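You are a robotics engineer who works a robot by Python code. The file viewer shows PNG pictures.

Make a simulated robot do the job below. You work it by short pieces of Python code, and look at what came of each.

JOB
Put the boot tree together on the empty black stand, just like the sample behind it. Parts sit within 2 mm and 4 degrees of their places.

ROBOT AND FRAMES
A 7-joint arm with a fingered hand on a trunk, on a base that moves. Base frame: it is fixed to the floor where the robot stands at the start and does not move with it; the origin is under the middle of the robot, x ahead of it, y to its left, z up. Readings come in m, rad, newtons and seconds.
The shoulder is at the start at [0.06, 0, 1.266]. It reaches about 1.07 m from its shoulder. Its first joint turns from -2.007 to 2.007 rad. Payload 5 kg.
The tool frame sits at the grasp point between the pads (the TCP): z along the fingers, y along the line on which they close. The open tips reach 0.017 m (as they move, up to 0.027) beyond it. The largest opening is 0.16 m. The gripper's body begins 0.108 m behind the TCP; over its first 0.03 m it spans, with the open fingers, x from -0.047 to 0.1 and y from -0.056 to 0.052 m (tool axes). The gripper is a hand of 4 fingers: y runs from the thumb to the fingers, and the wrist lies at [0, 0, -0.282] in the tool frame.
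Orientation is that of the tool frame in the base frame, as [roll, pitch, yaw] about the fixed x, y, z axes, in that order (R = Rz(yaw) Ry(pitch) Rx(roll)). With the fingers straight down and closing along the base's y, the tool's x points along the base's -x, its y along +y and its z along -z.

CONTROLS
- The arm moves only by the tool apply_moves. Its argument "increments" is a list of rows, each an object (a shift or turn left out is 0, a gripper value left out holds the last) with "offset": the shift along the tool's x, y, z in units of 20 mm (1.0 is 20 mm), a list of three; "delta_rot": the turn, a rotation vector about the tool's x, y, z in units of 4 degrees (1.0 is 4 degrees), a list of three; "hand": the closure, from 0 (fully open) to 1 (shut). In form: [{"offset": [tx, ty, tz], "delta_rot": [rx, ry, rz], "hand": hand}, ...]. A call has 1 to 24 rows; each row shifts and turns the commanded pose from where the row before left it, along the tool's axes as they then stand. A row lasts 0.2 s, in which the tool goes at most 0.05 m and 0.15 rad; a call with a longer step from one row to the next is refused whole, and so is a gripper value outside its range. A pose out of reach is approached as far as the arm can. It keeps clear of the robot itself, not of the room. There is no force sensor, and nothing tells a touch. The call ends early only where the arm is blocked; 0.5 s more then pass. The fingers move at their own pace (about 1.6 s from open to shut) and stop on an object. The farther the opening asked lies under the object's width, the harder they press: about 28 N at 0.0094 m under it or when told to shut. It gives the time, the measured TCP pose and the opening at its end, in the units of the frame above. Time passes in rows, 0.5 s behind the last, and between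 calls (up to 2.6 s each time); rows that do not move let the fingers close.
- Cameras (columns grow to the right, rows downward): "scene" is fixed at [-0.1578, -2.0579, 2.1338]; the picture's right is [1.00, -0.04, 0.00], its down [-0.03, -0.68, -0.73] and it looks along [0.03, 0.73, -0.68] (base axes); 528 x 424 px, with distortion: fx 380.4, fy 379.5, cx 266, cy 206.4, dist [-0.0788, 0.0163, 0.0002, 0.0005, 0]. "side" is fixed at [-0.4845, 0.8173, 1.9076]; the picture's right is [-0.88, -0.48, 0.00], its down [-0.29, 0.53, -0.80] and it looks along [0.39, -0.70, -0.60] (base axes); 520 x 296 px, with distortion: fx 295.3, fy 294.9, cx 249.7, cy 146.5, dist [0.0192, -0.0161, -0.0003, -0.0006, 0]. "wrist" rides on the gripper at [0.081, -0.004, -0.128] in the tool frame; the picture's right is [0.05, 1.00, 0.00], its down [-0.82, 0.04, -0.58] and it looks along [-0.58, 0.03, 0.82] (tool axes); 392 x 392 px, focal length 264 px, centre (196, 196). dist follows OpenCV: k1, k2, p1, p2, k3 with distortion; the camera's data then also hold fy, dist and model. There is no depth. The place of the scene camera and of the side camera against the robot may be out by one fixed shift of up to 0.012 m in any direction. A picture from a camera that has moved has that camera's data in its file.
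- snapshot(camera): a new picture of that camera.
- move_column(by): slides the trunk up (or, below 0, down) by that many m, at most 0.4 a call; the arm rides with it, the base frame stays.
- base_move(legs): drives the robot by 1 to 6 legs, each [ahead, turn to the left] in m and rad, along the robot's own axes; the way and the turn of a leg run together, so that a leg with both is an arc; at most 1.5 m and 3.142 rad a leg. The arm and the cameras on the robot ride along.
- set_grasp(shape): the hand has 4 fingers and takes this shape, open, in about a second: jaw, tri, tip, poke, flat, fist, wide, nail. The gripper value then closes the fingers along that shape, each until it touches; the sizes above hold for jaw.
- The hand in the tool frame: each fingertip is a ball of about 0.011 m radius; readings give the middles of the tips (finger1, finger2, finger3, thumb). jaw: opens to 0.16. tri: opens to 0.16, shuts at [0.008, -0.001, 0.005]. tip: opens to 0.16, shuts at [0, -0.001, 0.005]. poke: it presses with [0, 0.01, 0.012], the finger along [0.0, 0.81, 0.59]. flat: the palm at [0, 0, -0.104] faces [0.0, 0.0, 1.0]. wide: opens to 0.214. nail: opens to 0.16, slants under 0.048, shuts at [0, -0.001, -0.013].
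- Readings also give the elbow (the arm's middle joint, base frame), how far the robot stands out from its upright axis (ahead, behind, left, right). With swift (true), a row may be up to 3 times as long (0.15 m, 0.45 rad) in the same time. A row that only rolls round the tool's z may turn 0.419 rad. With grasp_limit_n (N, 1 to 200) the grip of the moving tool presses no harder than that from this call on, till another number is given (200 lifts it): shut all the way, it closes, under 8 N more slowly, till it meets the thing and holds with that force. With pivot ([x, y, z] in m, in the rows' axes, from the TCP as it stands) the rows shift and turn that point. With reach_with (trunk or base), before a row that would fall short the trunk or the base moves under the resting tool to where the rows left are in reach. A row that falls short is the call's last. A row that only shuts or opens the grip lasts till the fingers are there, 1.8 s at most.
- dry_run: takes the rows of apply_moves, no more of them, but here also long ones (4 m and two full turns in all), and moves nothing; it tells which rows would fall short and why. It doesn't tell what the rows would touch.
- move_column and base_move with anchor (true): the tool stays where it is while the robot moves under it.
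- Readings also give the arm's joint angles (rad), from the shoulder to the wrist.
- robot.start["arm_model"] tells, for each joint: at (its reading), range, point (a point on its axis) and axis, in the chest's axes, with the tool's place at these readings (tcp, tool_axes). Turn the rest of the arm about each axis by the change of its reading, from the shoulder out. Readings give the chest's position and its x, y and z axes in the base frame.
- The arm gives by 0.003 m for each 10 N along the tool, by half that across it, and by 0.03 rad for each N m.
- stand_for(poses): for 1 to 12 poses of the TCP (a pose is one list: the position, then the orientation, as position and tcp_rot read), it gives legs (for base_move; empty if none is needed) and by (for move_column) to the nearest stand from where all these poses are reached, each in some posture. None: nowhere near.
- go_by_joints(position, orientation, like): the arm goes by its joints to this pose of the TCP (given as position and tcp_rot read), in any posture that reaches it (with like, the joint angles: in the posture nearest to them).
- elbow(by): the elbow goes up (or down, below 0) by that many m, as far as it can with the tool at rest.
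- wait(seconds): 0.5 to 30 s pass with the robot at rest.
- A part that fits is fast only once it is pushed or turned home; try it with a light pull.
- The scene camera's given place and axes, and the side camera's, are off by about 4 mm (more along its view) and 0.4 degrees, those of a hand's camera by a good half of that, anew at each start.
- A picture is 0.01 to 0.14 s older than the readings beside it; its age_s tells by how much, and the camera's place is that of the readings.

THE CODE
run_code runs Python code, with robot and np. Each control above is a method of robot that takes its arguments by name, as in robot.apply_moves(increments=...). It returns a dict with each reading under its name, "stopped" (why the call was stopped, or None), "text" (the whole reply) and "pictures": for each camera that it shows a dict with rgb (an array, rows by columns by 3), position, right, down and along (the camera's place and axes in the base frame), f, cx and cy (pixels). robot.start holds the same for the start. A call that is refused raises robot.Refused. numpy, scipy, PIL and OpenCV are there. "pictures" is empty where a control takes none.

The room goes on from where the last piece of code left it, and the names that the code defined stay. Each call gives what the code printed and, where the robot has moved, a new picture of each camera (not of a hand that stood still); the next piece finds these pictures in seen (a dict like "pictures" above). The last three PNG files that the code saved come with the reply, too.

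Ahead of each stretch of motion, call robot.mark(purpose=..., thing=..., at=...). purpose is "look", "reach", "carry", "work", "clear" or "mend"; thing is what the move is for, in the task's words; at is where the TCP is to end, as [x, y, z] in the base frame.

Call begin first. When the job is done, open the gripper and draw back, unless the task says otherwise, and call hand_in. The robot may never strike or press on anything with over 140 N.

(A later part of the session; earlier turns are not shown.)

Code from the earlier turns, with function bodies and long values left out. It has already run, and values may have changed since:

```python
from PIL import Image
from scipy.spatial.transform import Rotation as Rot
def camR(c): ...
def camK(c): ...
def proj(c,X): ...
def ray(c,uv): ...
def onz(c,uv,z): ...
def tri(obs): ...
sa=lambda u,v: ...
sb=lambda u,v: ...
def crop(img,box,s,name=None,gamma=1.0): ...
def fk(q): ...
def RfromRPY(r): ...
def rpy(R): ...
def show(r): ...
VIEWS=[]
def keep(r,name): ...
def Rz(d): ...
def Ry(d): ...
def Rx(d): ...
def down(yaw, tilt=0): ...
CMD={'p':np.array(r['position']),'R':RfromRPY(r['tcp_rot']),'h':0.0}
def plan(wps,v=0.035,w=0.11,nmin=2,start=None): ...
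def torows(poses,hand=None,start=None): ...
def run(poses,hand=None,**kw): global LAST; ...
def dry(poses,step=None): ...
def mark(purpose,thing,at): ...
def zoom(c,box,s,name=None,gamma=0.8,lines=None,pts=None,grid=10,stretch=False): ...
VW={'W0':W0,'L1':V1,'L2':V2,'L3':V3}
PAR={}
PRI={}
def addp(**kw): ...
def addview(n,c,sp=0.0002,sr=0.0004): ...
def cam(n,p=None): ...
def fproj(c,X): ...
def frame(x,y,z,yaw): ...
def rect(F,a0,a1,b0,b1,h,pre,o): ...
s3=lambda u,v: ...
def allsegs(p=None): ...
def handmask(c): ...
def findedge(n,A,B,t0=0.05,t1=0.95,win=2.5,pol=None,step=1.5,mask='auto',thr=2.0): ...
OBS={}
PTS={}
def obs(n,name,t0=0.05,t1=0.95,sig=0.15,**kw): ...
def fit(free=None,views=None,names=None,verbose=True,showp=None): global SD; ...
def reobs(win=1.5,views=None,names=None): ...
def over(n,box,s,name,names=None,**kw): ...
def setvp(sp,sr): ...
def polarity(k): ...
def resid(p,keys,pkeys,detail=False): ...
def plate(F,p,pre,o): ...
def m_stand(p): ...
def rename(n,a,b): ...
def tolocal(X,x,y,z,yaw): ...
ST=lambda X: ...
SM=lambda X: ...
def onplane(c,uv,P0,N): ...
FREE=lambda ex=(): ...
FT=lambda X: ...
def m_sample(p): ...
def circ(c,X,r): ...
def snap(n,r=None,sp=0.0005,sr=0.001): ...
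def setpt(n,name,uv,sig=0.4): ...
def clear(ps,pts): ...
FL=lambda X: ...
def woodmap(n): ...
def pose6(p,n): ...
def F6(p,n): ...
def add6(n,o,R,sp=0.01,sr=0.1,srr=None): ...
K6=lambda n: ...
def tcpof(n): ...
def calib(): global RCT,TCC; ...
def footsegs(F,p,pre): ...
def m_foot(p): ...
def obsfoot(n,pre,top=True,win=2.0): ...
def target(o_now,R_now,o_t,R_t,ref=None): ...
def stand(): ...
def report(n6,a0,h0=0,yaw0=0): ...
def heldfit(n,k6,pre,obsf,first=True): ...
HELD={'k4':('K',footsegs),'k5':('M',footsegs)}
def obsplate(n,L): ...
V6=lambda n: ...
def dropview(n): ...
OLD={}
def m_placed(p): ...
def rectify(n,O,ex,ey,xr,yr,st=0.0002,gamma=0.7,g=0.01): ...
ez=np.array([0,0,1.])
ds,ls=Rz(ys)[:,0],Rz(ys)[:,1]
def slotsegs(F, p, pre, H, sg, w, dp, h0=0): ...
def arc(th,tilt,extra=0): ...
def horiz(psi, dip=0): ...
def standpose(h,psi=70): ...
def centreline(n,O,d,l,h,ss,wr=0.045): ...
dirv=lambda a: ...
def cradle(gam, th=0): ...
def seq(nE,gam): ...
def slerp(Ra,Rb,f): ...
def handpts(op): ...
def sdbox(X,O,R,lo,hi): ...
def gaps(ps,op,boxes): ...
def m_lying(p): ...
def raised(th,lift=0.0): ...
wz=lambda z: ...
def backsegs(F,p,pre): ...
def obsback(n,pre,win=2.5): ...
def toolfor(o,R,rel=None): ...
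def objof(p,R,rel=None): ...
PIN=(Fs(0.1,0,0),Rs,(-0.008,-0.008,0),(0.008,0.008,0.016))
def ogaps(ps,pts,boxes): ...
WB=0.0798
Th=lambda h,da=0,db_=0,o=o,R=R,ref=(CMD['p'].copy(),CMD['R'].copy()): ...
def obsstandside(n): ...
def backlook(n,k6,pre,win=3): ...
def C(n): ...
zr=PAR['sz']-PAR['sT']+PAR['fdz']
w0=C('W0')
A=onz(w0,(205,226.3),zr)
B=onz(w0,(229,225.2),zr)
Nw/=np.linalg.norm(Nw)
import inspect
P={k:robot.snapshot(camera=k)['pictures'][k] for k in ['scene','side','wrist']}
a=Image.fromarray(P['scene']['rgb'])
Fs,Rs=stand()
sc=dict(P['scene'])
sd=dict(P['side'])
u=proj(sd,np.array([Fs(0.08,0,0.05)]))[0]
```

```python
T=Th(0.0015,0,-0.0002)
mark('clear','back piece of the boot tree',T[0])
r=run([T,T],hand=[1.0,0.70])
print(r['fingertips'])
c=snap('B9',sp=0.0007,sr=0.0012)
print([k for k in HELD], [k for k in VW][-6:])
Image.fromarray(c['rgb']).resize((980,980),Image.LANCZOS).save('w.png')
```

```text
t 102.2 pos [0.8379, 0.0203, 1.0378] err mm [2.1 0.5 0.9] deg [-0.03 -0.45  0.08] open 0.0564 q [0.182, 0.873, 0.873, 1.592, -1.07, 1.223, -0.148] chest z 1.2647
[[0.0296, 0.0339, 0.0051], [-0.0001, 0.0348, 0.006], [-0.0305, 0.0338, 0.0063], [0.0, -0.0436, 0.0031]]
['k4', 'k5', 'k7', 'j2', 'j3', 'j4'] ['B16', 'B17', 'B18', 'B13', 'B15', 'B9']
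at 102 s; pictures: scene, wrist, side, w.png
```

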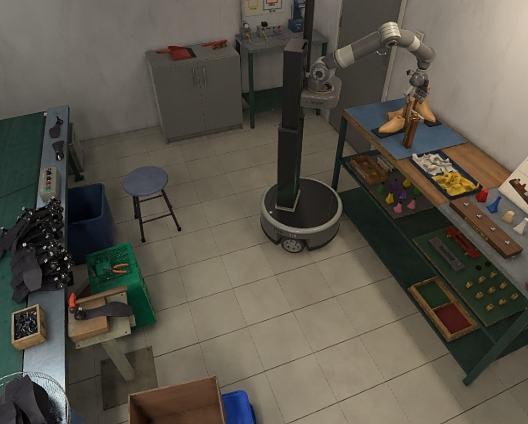

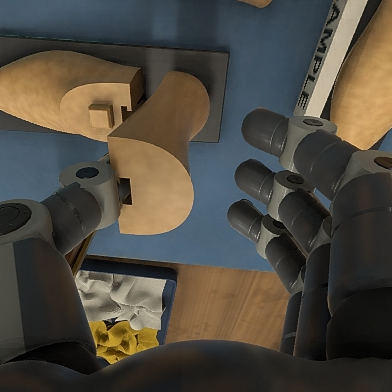

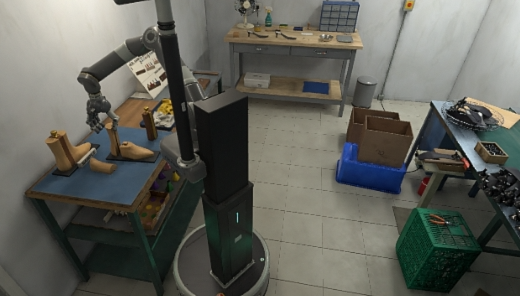

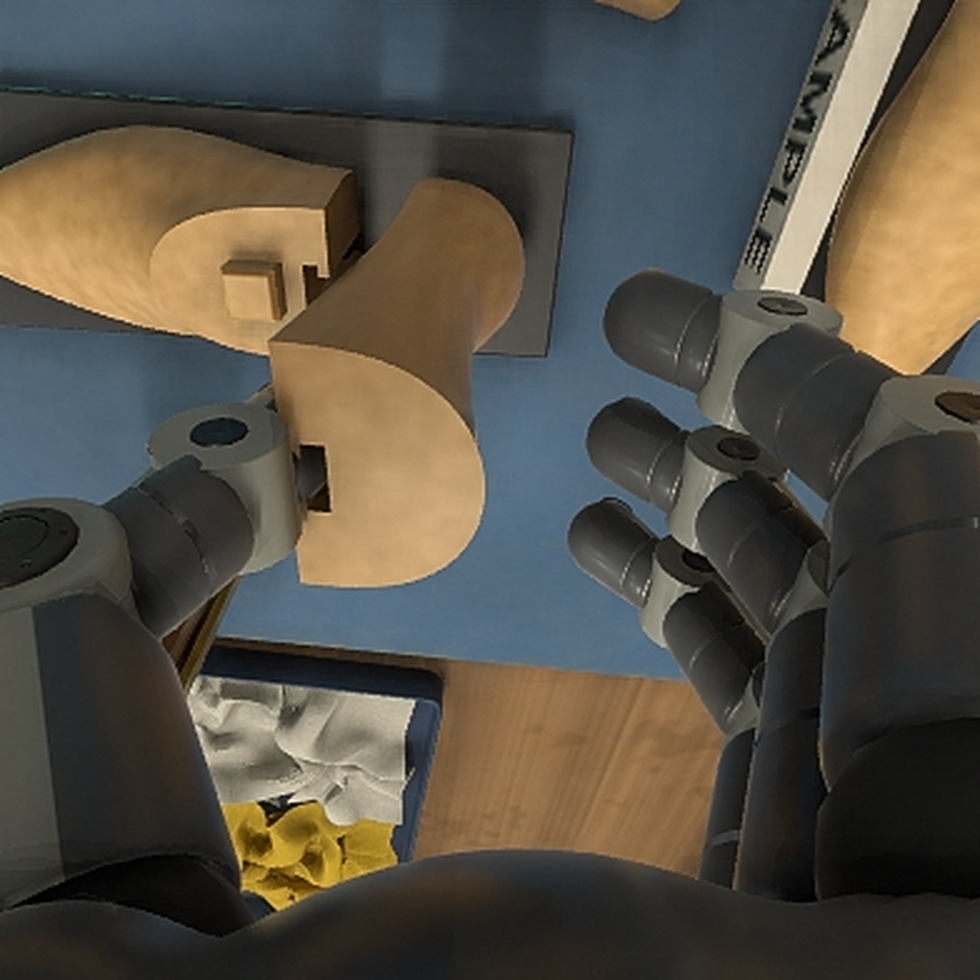

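```python
for k in [k for k in OBS if k[0]=='B9']: del OBS[k]
for k in [k for k in PTS if k[0]=='B9']: del PTS[k]
for a in 'xyz': PAR['B9_t'+a]=0;PAR['B9_r'+a]=0
zoom(c,(50,120,210,250),7,'a.png',gamma=0.6)
zoom(c,(110,40,250,170),8,'c.png',gamma=0.6)
sd=seen['side'];u=proj(sd,np.array([Fs(0.08,0,0.08)]))[0]
zoom(sd,(u[0]-40,u[1]-40,u[0]+40,u[1]+30),13,'b.png')
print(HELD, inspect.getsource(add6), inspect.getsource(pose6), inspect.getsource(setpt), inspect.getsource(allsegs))
print({k:round(PAR[k],4) for k in ['BH','Bw','Bd','nw','tw','lip','td','fH']})
print(PIN)
print(r['text'])
```

```text
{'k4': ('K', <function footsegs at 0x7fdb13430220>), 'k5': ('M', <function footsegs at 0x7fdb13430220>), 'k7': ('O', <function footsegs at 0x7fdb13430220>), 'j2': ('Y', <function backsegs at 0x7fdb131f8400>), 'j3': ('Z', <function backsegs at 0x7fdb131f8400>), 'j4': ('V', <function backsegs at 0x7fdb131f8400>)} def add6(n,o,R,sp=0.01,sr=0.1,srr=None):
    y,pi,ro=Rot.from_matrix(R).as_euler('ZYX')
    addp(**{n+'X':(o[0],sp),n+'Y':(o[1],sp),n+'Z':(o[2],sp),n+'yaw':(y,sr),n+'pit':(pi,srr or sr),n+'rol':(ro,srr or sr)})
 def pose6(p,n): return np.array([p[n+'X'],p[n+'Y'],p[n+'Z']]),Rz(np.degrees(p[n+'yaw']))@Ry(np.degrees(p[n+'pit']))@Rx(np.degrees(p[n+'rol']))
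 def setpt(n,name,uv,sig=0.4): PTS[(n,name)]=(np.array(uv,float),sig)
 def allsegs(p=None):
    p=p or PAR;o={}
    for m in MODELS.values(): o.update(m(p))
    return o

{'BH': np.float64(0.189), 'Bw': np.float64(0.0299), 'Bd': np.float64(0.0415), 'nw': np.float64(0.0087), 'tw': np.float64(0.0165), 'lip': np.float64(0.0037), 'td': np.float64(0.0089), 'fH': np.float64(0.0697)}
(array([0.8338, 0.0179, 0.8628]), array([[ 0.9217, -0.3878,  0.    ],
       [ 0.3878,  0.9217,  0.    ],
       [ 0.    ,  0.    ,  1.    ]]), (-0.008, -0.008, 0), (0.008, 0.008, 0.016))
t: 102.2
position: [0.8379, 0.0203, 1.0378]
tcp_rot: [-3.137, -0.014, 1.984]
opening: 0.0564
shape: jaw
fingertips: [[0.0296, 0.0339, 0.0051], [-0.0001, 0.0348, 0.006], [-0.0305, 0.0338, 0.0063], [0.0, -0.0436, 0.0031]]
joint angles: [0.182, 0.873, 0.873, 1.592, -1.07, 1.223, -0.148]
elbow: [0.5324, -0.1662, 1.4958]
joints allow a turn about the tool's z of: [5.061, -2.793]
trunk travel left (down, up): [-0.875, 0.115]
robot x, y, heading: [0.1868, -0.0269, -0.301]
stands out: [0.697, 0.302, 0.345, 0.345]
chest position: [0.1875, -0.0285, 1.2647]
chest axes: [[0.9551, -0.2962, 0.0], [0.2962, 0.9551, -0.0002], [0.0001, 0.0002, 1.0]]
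at 102 s; pictures: a.png, c.png, b.png
```

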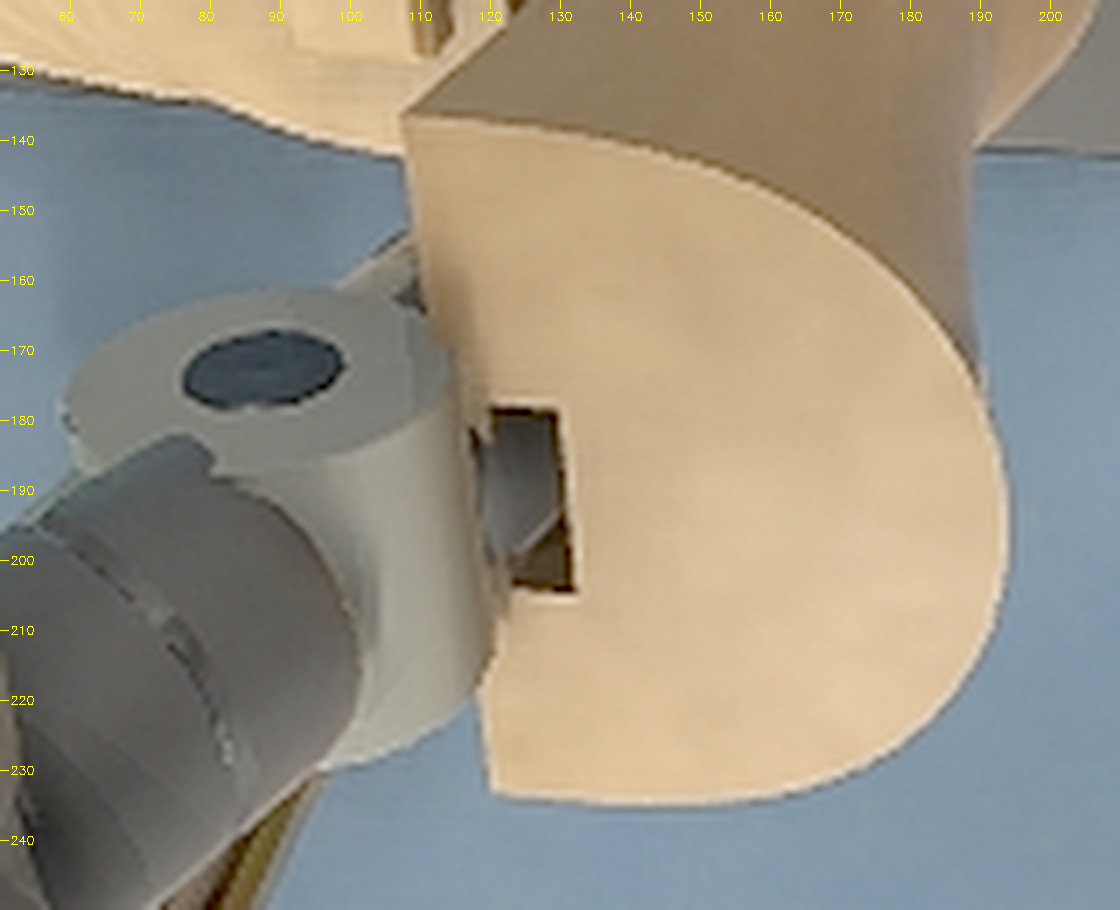

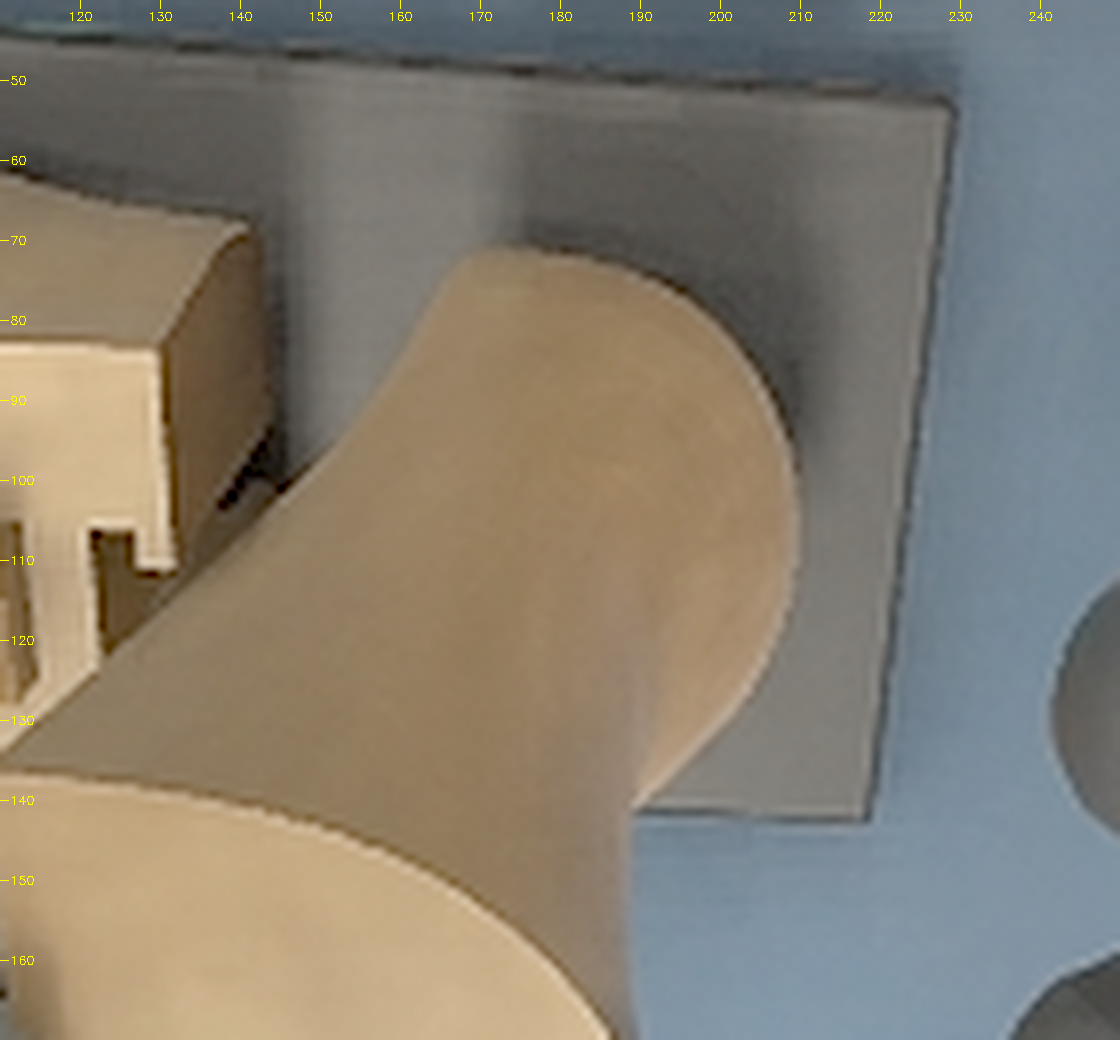

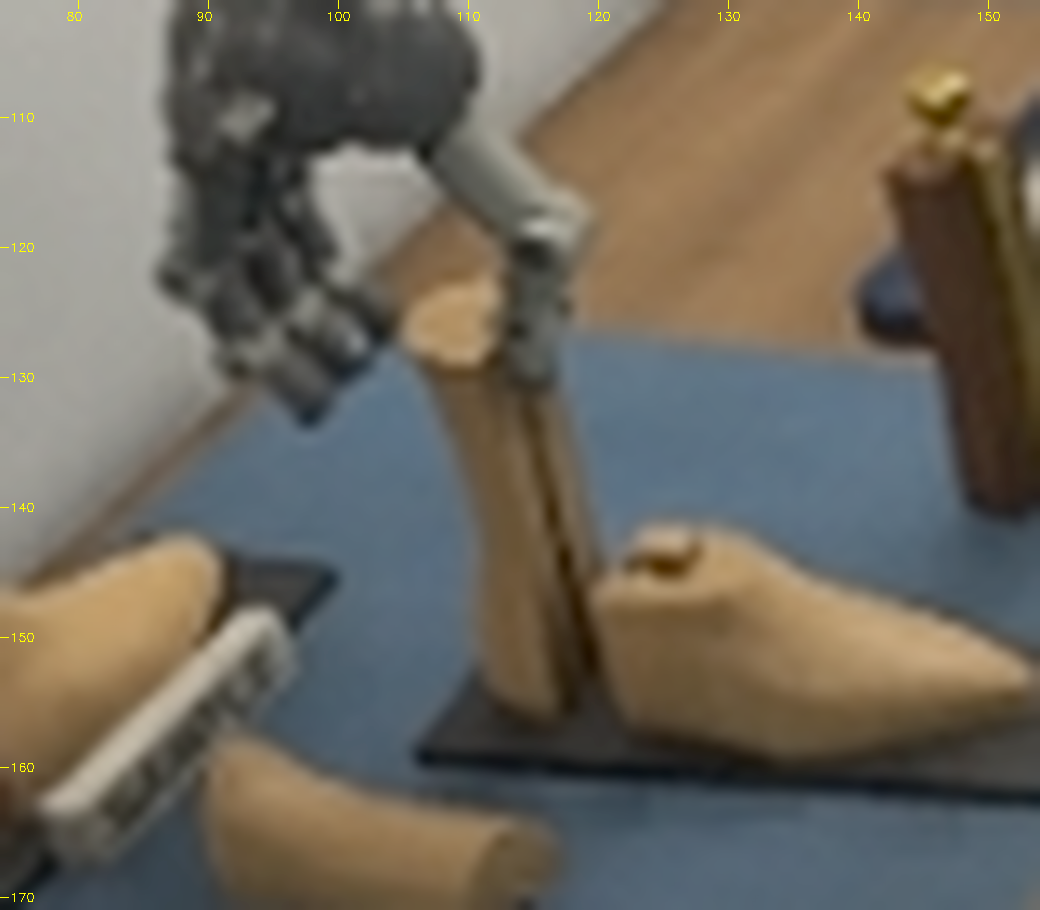

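```python
o4,R4=pose6(PAR,'j4')
add6('j5',o4,R4@Ry(-6.5));HELD['j5']=('U',backsegs)
print([k for k in allsegs() if k.startswith('U')][:5])
setpt('B9','UcL',(107.8,136.5),0.5);setpt('B9','UcR',(120.3,233.3),0.5);setpt('B9','UTL',(129.8,178.2),0.5);setpt('B9','UTR',(132.5,204.5),0.5)
obsstandside('B9')
for s_ in('e0L',): pass
fit(free=V6('B9'),views=['B9'],names=['Q','i','t'],showp=['none'])
PRI['j5X']=(PAR['j5X'],0.001);PRI['j5Y']=(PAR['j5Y'],0.001);PRI['j5Z']=(PAR['j5Z'],0.002)
fit(free=K6('j5'),views=['B9'],names=['U'],showp=['none']);report('j5',WB)
obsback('B9','U',2.5)
for k in K6('j5'): PRI[k]=(PAR[k],0.01 if k[-1] in 'XYZ' else 0.1)
fit(free=K6('j5')+V6('B9'),views=['B9'],showp=['none']);report('j5',WB)
over('B9',(60,40,260,250),5,'a.png',names=['U','Q'])
o5,R5=pose6(PAR,'j5');ph,Rh=tcpof('B9')
print('tips in piece frame now',np.round((ph+VW['B9']['tips']@Rh.T-o5)@R5*1000,1))
print([k for k in VW])
for n,k in [('B16','j2'),('B17','j3'),('B18','j4')]:
    o_,R_=pose6(PAR,k);p_,Rr=tcpof(n);print(n,np.round((p_+VW[n]['tips']@Rr.T-o_)@R_*1000,1)[3])
```

```text
['UbotL', 'UtopL', 'UneckL', 'UneckinL', 'UtsideL']
cost 30.4 B9:QtopR=-0.73/1.34(3) B9:Qtback=-0.28/0.19(18) B9:QtsideR=1.64/0.00(3) B9:tr=0.35/0.20(20)

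cost 46712415.0 B9:UcL=[ -361.4 -1637.6] B9:UcR=[ -508.4 -1490.8] B9:UTL=[ -490.5 -1738.3] B9:UTR=[ -532.  -1685.1]

j5 off place mm (along,left,up) [-0.24  0.8   1.96] rot deg (x,y,z) [ 0.06 -6.26  0.36]
no edge B9 Ue0L
no edge B9 Ue1L
no edge B9 Ue2L
no edge B9 Ue3L
no edge B9 UheelL
no edge B9 UrimR
no edge B9 UtopR
no edge B9 Utback
no edge B9 UtsideL
no edge B9 UtsideR
no edge B9 Uapex
cost 1354734.2 B9:QtopL=-29.98/1.19(18) B9:QtopR=20.36/1.48(3) B9:Qtback=-32.37/0.94(18) B9:QtsideR=60.74/0.21(3) B9:il=-108.12/7.30(122) B9:tf=15.96/0.85(29) B9:if=15.21/0.84(28) B9:tr=-39.65/1.57(20) B9:UcL=[  38.8 -137.3] B9:UcR=[   1.9 -227.5] B9:UTL=[   6.4 -178.4] B9:UTR=[  -3.  -202.8]

j5 off place mm (along,left,up) [-0.24  0.8   1.96] rot deg (x,y,z) [ 0.06 -6.26  0.36]
tips in piece frame now [[207.8 166.3 489. ]
 [209.3 138.9 477.6]
 [209.1 110.4 467. ]
 [135.4 127.8 501.5]]
['W0', 'L1', 'L2', 'L3', 'G1', 'G2', 'G3', 'G5', 'H4', 'H5', 'H7', 'E1', 'B1', 'B2', 'B12', 'B16', 'B17', 'B18', 'B13', 'B15', 'B9']
B16 [ -3.2  -0.9 170.9]
B17 [ -3.2  -0.8 171. ]
B18 [ -1.5  -1.6 169.5]
at 102 s; pictures: a.png
```

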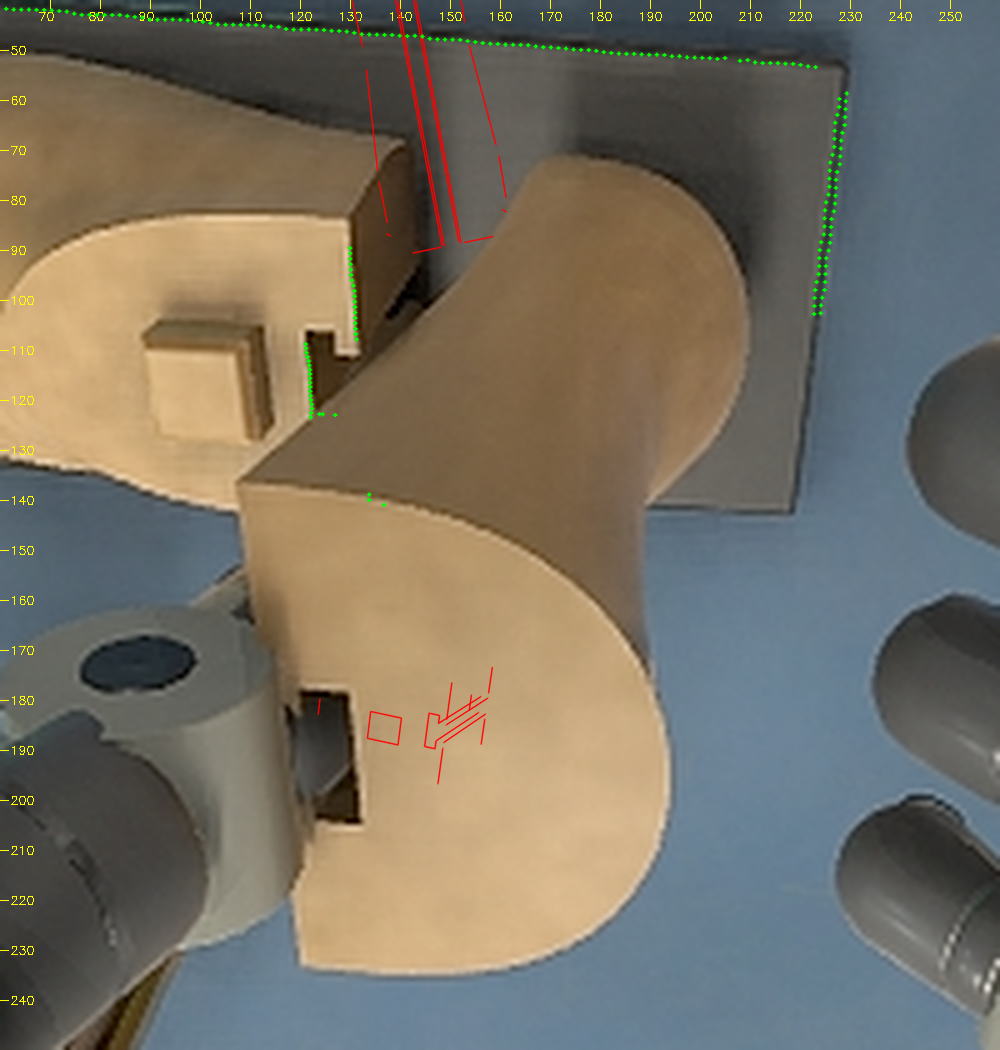

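```python
dropview('B9') if False else None
for k in [k for k in OBS if k[0]=='B9']: del OBS[k]
for k in [k for k in PTS if k[0]=='B9']: del PTS[k]
for a in 'xyz': PAR['B9_t'+a]=0;PAR['B9_r'+a]=0
add6('j5',o4,R4@Ry(-6.5));HELD['j5']=('X5',backsegs)
obsstandside('B9')
for k in [k for k in OBS if k[0]=='B9' and k[1] in('QtopR','QtsideR')]: del OBS[k]
fit(free=V6('B9'),views=['B9'],showp=['none'])
setpt('B9','X5cL',(107.8,136.5),0.5);setpt('B9','X5cR',(120.3,233.3),0.5);setpt('B9','X5TL',(129.8,178.2),0.5);setpt('B9','X5TR',(132.5,204.5),0.5)
PRI['j5X']=(PAR['j5X'],0.001);PRI['j5Y']=(PAR['j5Y'],0.001);PRI['j5Z']=(PAR['j5Z'],0.002)
fit(free=K6('j5'),views=['B9'],names=['X5'],showp=['none']);report('j5',WB)
obsback('B9','X5',2.5)
for k in K6('j5'): PRI[k]=(PAR[k],0.01 if k[-1] in 'XYZ' else 0.1)
fit(free=K6('j5')+V6('B9'),views=['B9'],showp=['none']);report('j5',WB)
over('B9',(60,40,260,250),5,'a.png',names=['X5','Q'])
o5,R5=pose6(PAR,'j5');ph,Rh=tcpof('B9')
print('tips in piece frame now',np.round((ph+VW['B9']['tips']@Rh.T-o5)@R5*1000,1))
for n in ['B12','B13','B15','B16','B17','B18']: print(n,VW[n]['tips'][3])
```

```text
cost 5.4 

cost 3.1 B9:X5cL=[-0.3 -0.3] B9:X5TL=[0.4 0.4]

j5 off place mm (along,left,up) [-0.28  0.59  0.81] rot deg (x,y,z) [ 0.2  -4.6   0.03]
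cost 13.3 B9:X5apex=0.37/0.14(10) B9:X5cL=[-0.5 -0.5] B9:X5TL=[0.3 0.5] B9:X5TR=[-0.1  0.5]

j5 off place mm (along,left,up) [0.34 0.69 1.47] rot deg (x,y,z) [ 0.14 -4.76  0.05]
tips in piece frame now [[ 72.2  29.7 162.9]
 [ 73.3  -0.  161.6]
 [ 72.6 -30.4 161. ]
 [ -4.5  -0.9 171.3]]
B12 [ 0.0003 -0.0606  0.0041]
B13 [-0.0006 -0.0483  0.0037]
B15 [-0.0001 -0.0256  0.0013]
B16 [-0.0001 -0.0256  0.0013]
B17 [-0.0001 -0.0256  0.0013]
B18 [-0.0009 -0.0239  0.0025]
at 102 s; pictures: a.png
```

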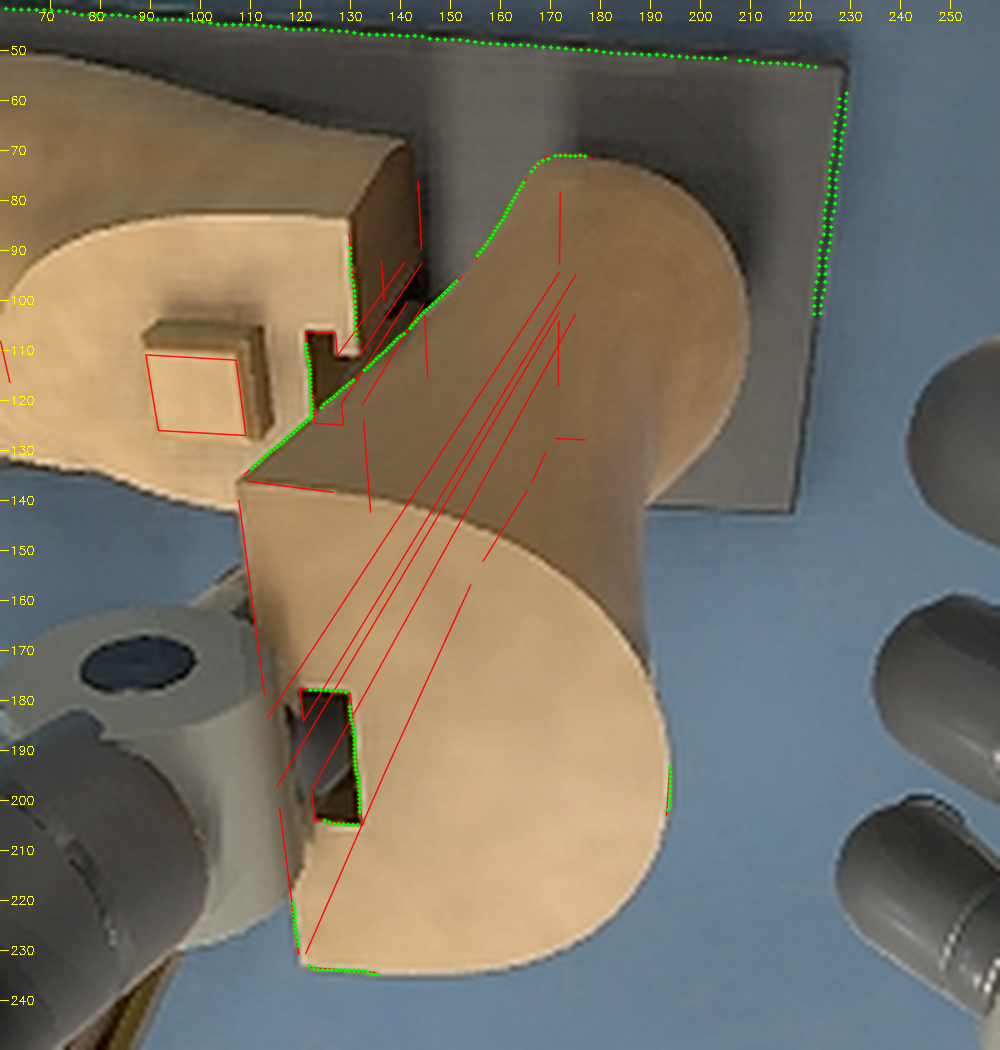

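```python
for n in list(VW):
    if 'tips' in VW[n]: print(n,VW[n]['tips'].round(4).tolist())
print('---')
for n in OLD:
    if 'tips' in OLD[n]: print(n,np.array(OLD[n]['tips']).round(4).tolist())
a=zoom(VW['B18'],(50,120,210,250),5,None,gamma=0.6);b=zoom(VW['B9'],(50,120,210,250),5,None,gamma=0.6)
Image.fromarray(np.hstack([a,b])).save('a.png')
a=zoom(VW['B16'],(50,120,210,250),5,None,gamma=0.6);b=zoom(VW['B15'],(50,120,210,250),5,None,gamma=0.6)
Image.fromarray(np.hstack([a,b])).save('b.png')
```

```text
G1 [[0.0293, 0.0687, 0.0067], [0.0001, 0.0682, 0.0066], [-0.0312, 0.068, 0.0071], [0.0001, -0.0724, 0.0043]]
G2 [[0.0306, 0.0768, 0.0069], [0.0006, 0.0761, 0.0073], [-0.0298, 0.0757, 0.0068], [-0.0002, -0.0793, 0.0047]]
G3 [[0.0293, 0.0655, 0.0053], [0.0006, 0.0651, 0.0055], [-0.0294, 0.0645, 0.0061], [0.0, -0.0672, 0.005]]
G5 [[0.0292, 0.0657, 0.006], [0.0004, 0.0657, 0.0067], [-0.0309, 0.0659, 0.0061], [0.0008, -0.0688, 0.0042]]
H4 [[0.0302, 0.0403, 0.0064], [-0.0002, 0.0444, 0.0065], [-0.0294, 0.0445, 0.0065], [-0.0004, -0.0463, 0.004]]
H5 [[0.0302, 0.0403, 0.0064], [-0.0002, 0.0444, 0.0065], [-0.0294, 0.0445, 0.0065], [-0.0004, -0.0463, 0.004]]
H7 [[0.0302, 0.0403, 0.0064], [0.0005, 0.0432, 0.0058], [-0.0294, 0.0445, 0.0065], [-0.0004, -0.0463, 0.004]]
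E1 [[0.0299, 0.0622, 0.0061], [-0.0003, 0.0613, 0.006], [-0.03, 0.0621, 0.0068], [0.0006, -0.0629, 0.0037]]
B1 [[0.0295, 0.0911, 0.0056], [-0.0003, 0.0902, 0.0073], [-0.0302, 0.0902, 0.0053], [0.0001, -0.093, 0.0047]]
B2 [[0.0308, 0.1256, -0.0146], [0.0002, 0.057, 0.0056], [-0.0305, 0.1253, -0.0154], [-0.0001, -0.0584, 0.0036]]
B12 [[0.0304, 0.0573, 0.0065], [0.0003, 0.057, 0.0061], [-0.0304, 0.0582, 0.007], [0.0003, -0.0606, 0.0041]]
B16 [[0.0303, 0.0068, 0.0062], [0.0001, 0.0246, 0.0053], [-0.0297, 0.0086, 0.0055], [-0.0001, -0.0256, 0.0013]]
B17 [[0.0303, 0.0068, 0.0062], [0.0004, 0.0253, 0.006], [-0.0297, 0.0086, 0.0055], [-0.0001, -0.0256, 0.0013]]
B18 [[0.0296, 0.0072, 0.0049], [-0.0005, 0.0252, 0.0051], [-0.0297, 0.0086, 0.0055], [-0.0009, -0.0239, 0.0025]]
B13 [[0.0299, 0.0463, 0.007], [-0.0002, 0.0459, 0.0062], [-0.0298, 0.0469, 0.0059], [-0.0006, -0.0483, 0.0037]]
B15 [[0.0309, 0.0084, 0.0066], [0.0001, 0.0269, 0.0055], [-0.0295, 0.0103, 0.005], [-0.0001, -0.0256, 0.0013]]
B9 [[0.0296, 0.0339, 0.0051], [-0.0001, 0.0348, 0.006], [-0.0305, 0.0338, 0.0063], [0.0, -0.0436, 0.0031]]
---
G4 [[0.0298, 0.0404, 0.0061], [0.0, 0.0437, 0.006], [-0.0296, 0.0431, 0.0068], [0.0, -0.0466, 0.0035]]
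H0 [[0.03, 0.0155, 0.0036], [0.0006, 0.0196, 0.0041], [-0.0305, 0.0191, 0.0034], [0.0001, -0.0153, -0.0007]]
G6 [[0.0302, 0.0403, 0.0064], [-0.0002, 0.0444, 0.0065], [-0.0294, 0.0445, 0.0065], [-0.0004, -0.0463, 0.004]]
H2 [[0.0302, 0.0403, 0.0064], [-0.0002, 0.0444, 0.0065], [-0.0294, 0.0445, 0.0065], [-0.0004, -0.0463, 0.004]]
H3 [[0.0302, 0.0403, 0.0064], [-0.0002, 0.0444, 0.0065], [-0.0294, 0.0445, 0.0065], [-0.0004, -0.0463, 0.004]]
H6 [[0.0302, 0.0403, 0.0064], [-0.0002, 0.0444, 0.0065], [-0.0294, 0.0445, 0.0065], [-0.0004, -0.0463, 0.004]]
H8 [[0.0302, 0.0403, 0.0064], [0.0001, 0.0437, 0.0074], [-0.0304, 0.0433, 0.007], [-0.0004, -0.0463, 0.004]]
H9 [[0.0304, 0.0391, 0.0054], [0.0001, 0.0437, 0.0055], [-0.0304, 0.0442, 0.0065], [-0.0004, -0.0463, 0.004]]
H10 [[0.0304, 0.0391, 0.0054], [0.0004, 0.0443, 0.006], [-0.0299, 0.0439, 0.0065], [-0.0004, -0.0463, 0.004]]
B3 [[0.0308, 0.1256, -0.0146], [0.0, 0.0368, 0.0072], [-0.0305, 0.1253, -0.0154], [-0.0007, -0.0431, 0.004]]
B7 [[0.0299, 0.037, 0.0066], [0.0003, 0.0384, 0.0051], [-0.0302, 0.0383, 0.005], [0.0003, -0.025, 0.0023]]
B10 [[0.0304, 0.027, 0.0048], [-0.0002, 0.025, 0.0037], [-0.0296, 0.023, 0.0038], [0.0008, -0.0234, 0.0002]]
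B4 [[0.0305, 0.1235, -0.0144], [0.0002, 0.0086, 0.0056], [-0.03, 0.1239, -0.0155], [0.0002, -0.0153, 0.0043]]
B5 [[0.0297, 0.0579, 0.0058], [-0.0004, 0.0576, 0.0055], [-0.0298, 0.0579, 0.0063], [0.0001, -0.0614, 0.0042]]
B6 [[0.0302, 0.045, 0.0055], [0.0001, 0.0568, 0.0065], [-0.0301, 0.0514, 0.0061], [-0.0001, -0.0411, 0.0044]]
B8 [[0.0294, 0.0512, 0.005], [0.0002, 0.0511, 0.0061], [-0.03, 0.0516, 0.0068], [0.0004, -0.0533, 0.0039]]
B9 [[0.0296, 0.0353, 0.0066], [0.0002, 0.0328, 0.005], [-0.0299, 0.0323, 0.0059], [0.0, -0.037, 0.0042]]
B11 [[0.0302, 0.035, 0.0061], [0.0001, 0.0348, 0.0063], [-0.0304, 0.0339, 0.0058], [-0.0002, -0.0374, 0.0033]]
B13 [[0.0299, 0.0463, 0.007], [-0.0002, 0.0459, 0.0062], [-0.0298, 0.0469, 0.0059], [-0.0006, -0.0483, 0.0037]]
B14 [[0.0297, 0.0092, 0.0055], [0.0001, 0.0269, 0.0055], [-0.0299, 0.0107, 0.0051], [-0.0006, -0.0241, 0.0018]]
B15 [[0.0309, 0.0084, 0.0066], [0.0001, 0.0269, 0.0055], [-0.0295, 0.0103, 0.005], [-0.0001, -0.0256, 0.0013]]
at 102 s; pictures: a.png, b.png
```

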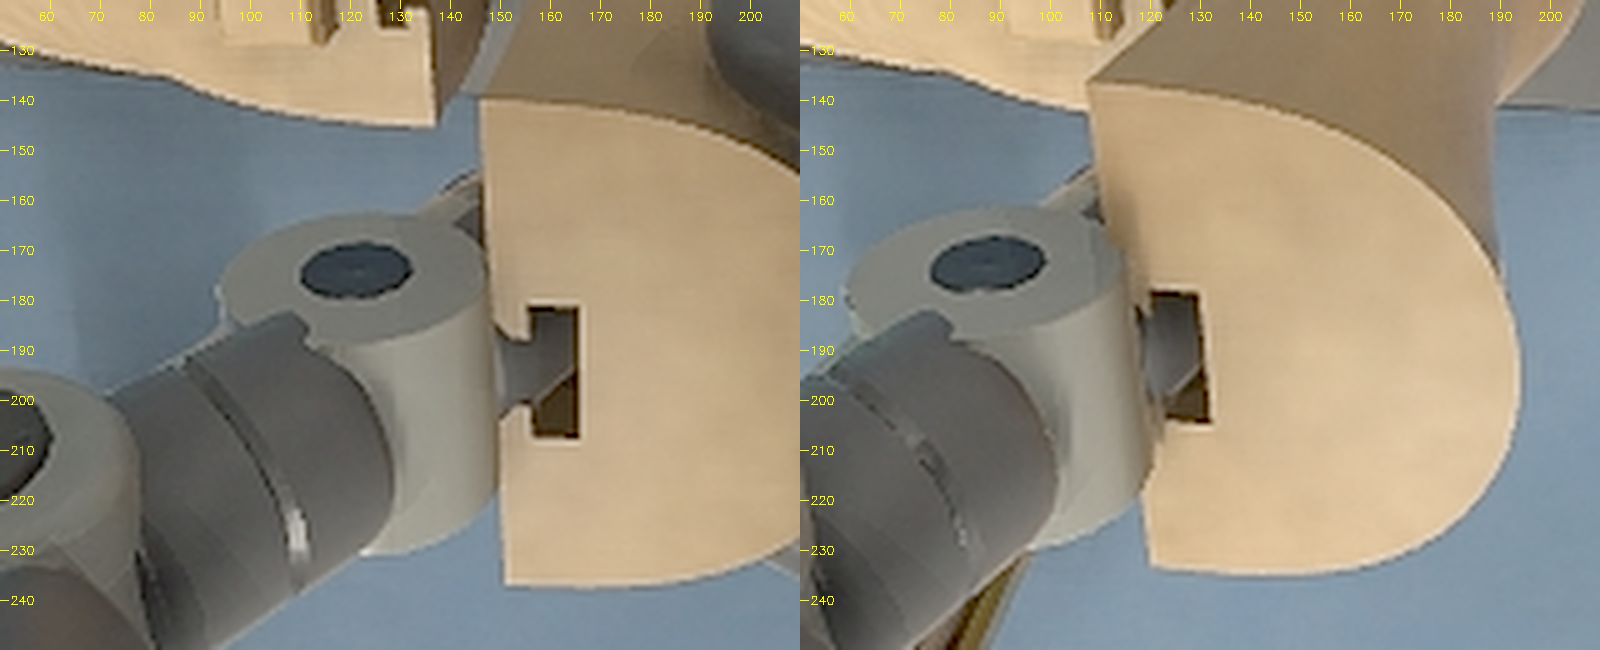

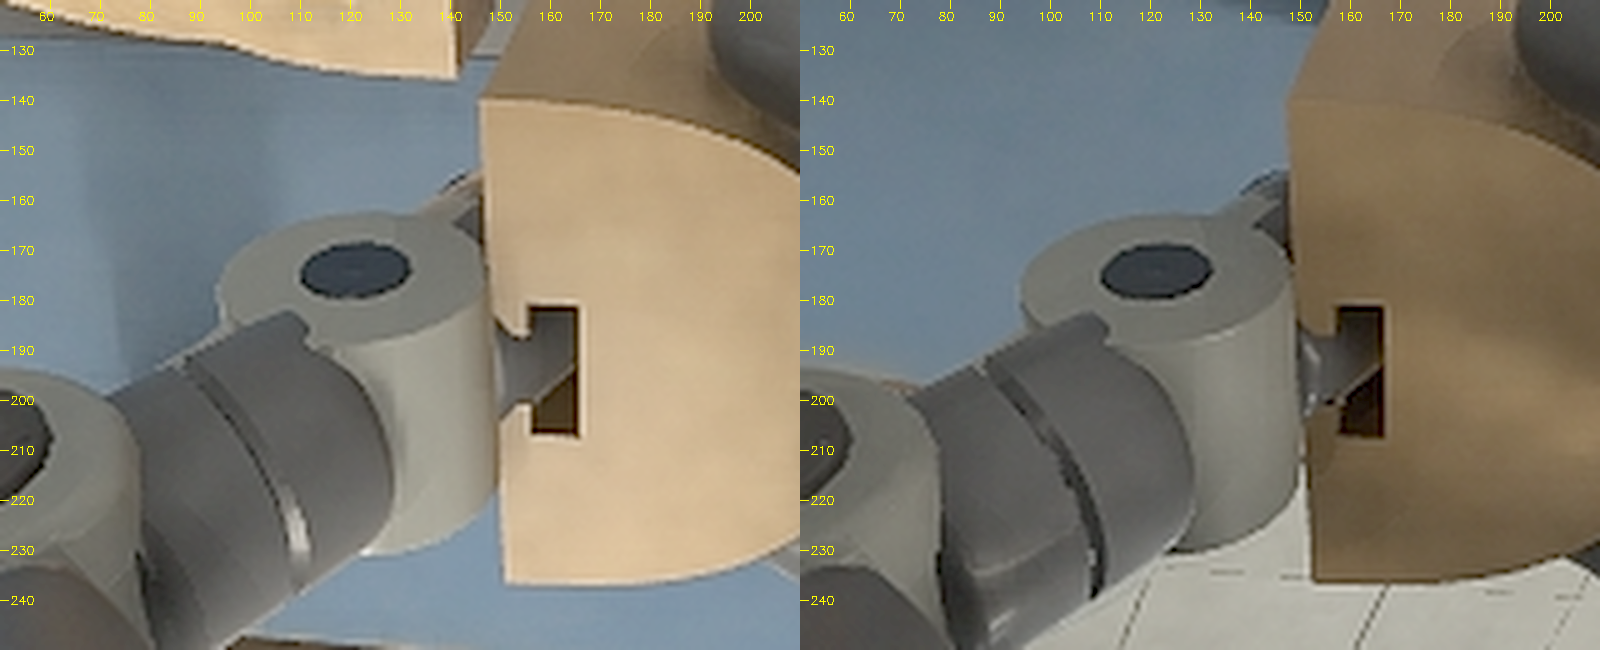

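```python
ims=[zoom(x,(0,120,160,280),3,None,gamma=0.6) for x in [OLD['B9'],OLD['B11'],VW['B9'],OLD['B3'],VW['B13'],OLD['B7']]]
Image.fromarray(np.vstack([np.hstack(ims[:3]),np.hstack(ims[3:])])).save('a.png')
c2=robot.snapshot(camera='wrist')['pictures']['wrist']
print(np.abs(c2['rgb'].astype(float)-VW['B9']['rgb']).mean())
```

```text
10.257141121754824
at 104 s; pictures: a.png
```

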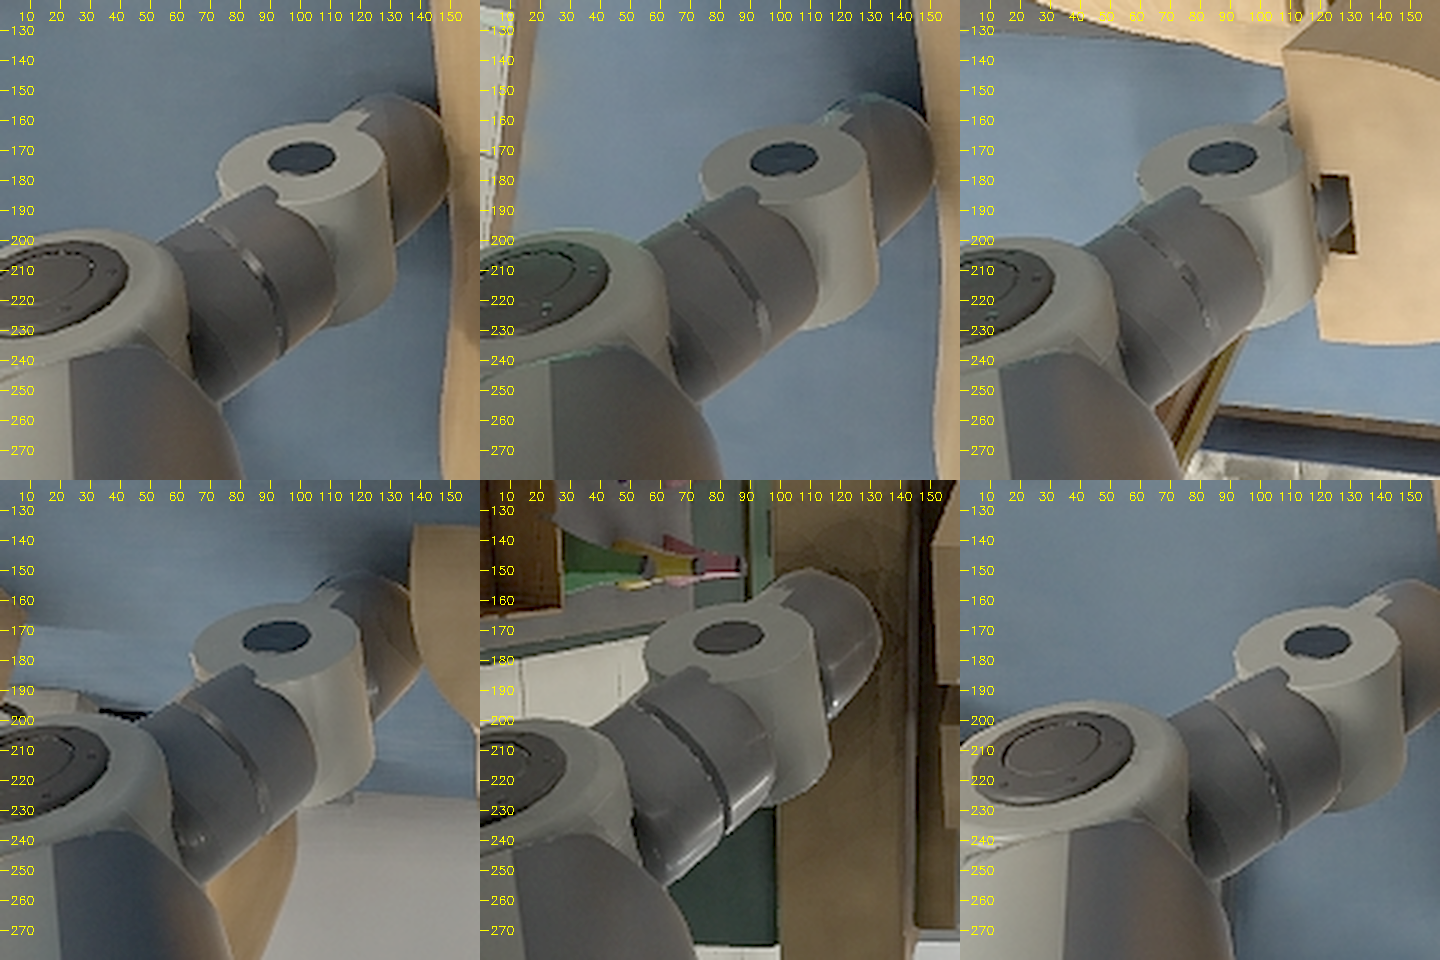

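```python
Image.fromarray(c2['rgb']).resize((980,980),Image.LANCZOS).save('w.png')
rr=robot.snapshot(camera='side');print(rr['text'])
sd=rr['pictures']['side'];u=proj(sd,np.array([Fs(0.08,0,0.08)]))[0]
zoom(sd,(u[0]-40,u[1]-40,u[0]+40,u[1]+30),13,'b.png')
```

```text
taken
at 104 s; pictures: w.png, b.png
```

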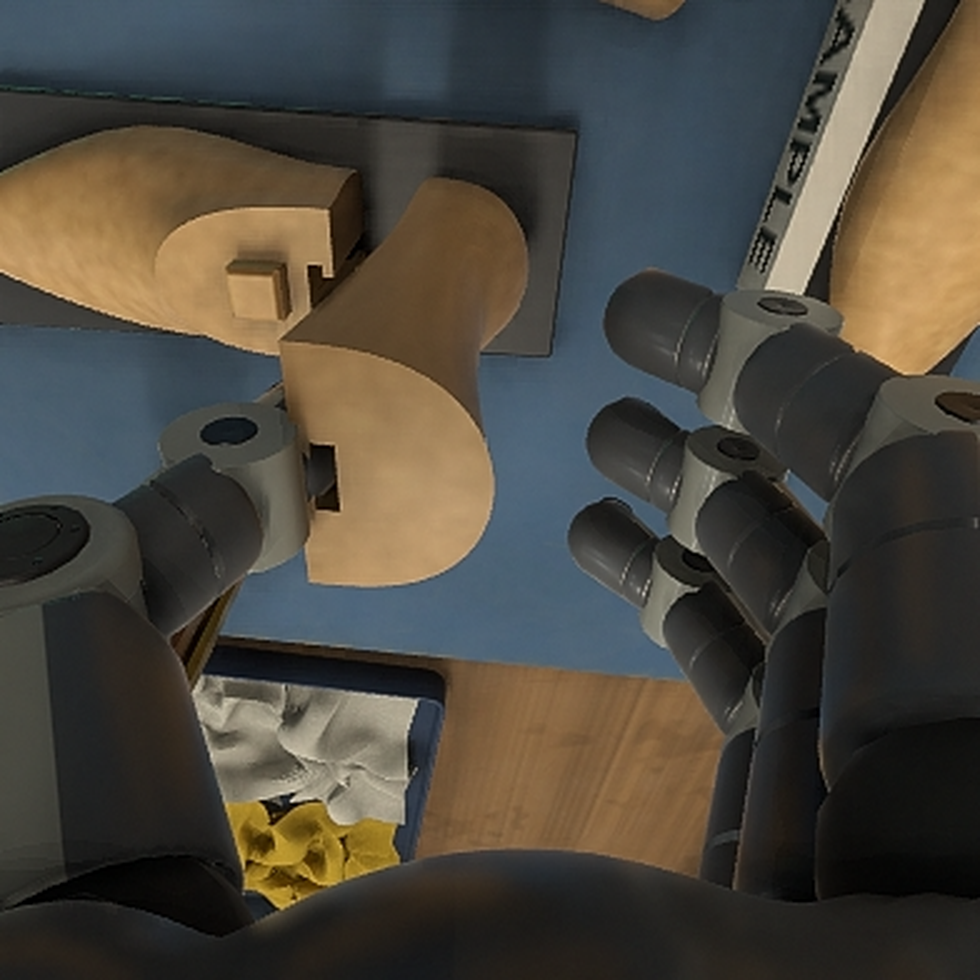

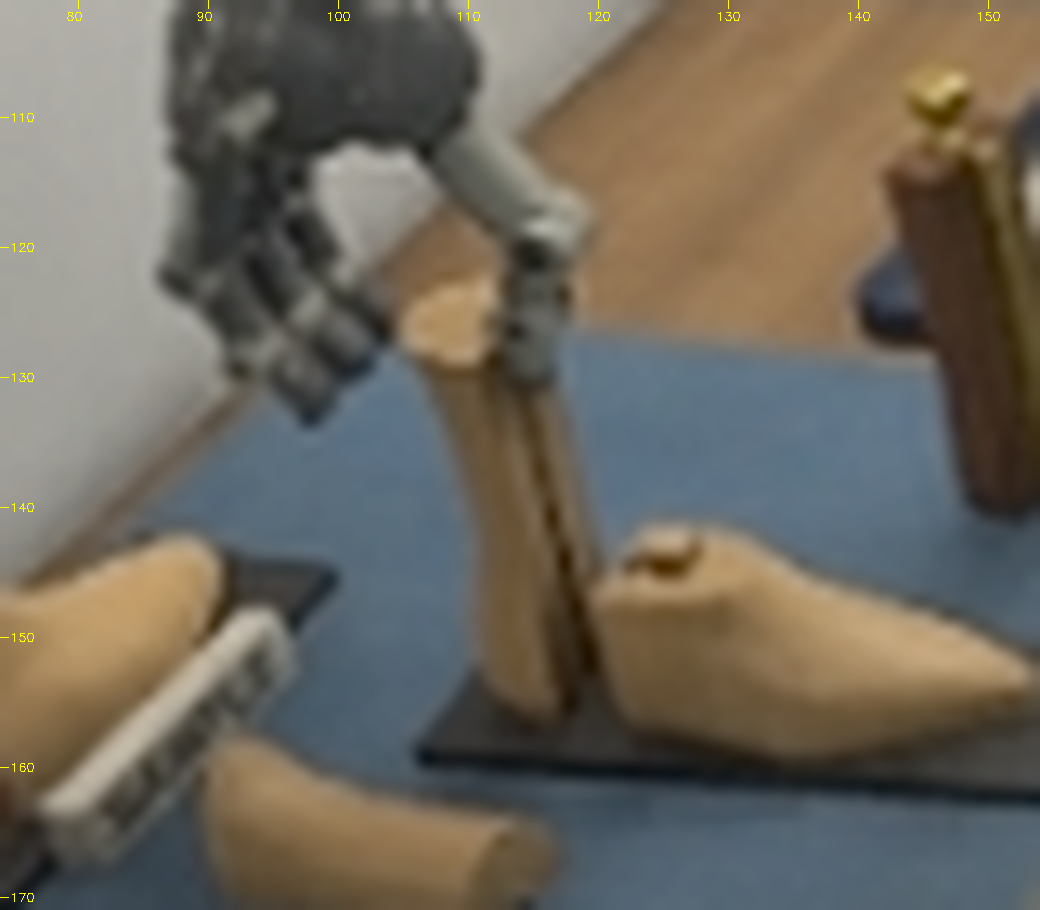

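```python
r=robot.wait(seconds=1.0);LAST=r
print(r['position'],np.round((np.array(r['position'])-CMD['p'])*1000,1),np.degrees(Rot.from_matrix(RfromRPY(r['tcp_rot'])@CMD['R'].T).as_rotvec()),r['fingertips'],r['opening'])
def leanlook(n,k6,pre,init):
    c=snap(n,sp=0.0007,sr=0.0012)
    add6(k6,*init);HELD[k6]=(pre,backsegs)
    obsstandside(n)
    for k in [k for k in OBS if k[0]==n and k[1] in('QtopR','QtsideR')]: del OBS[k]
    fit(free=V6(n),views=[n],showp=['none'])
    for w in (5,2.5):
        obsback(n,pre,w);fit(free=K6(k6)+V6(n),views=[n],showp=['none'])
    report(k6,WB)
    o5,R5=pose6(PAR,k6);ph,Rh=tcpof(n)
    print('thumb in piece frame',np.round((ph+VW[n]['tips']@Rh.T-o5)@R5*1000,1)[3],'tcp by camera - cmd (stand axes)',np.round((ph-CMD['p'])@Rs*1000,1))
leanlook('B20','j6','X6',(o5,R5@Ry(0.7)))
over('B20',(60,40,260,250),5,'a.png',names=['X6','Q'])
```

```text
[0.8354, 0.0203, 1.0392] [-0.4  0.5  2.3] [-0.0742 -0.2148  0.0266] [[0.0296, 0.0339, 0.0051], [-0.0001, 0.0348, 0.006], [-0.0305, 0.0338, 0.0063], [0.0006, -0.0414, 0.004]] 0.0529
cost 11.8 B20:tf=0.28/0.14(29) B20:tr=-0.11/0.32(23)

cost 44.1 B20:tf=0.28/0.14(29) B20:tr=-0.11/0.32(23) B20:X6e0L=-0.15/0.37(5) B20:X6tsideL=0.80/1.97(8) B20:X6tsideR=-0.71/1.26(8) B20:X6apex=0.53/0.23(11)

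cost 15.7 B20:tf=0.28/0.14(29) B20:tr=-0.11/0.32(23) B20:X6e0L=-0.11/0.35(5) B20:X6apex=0.32/0.22(11)

j6 off place mm (along,left,up) [0.36 0.7  1.43] rot deg (x,y,z) [ 0.06 -4.48  0.25]
thumb in piece frame [ -4.8  -0.3 170.5] tcp by camera - cmd (stand axes) [ 1.  -0.7  1.4]
at 105 s; pictures: scene, wrist, side, a.png
```

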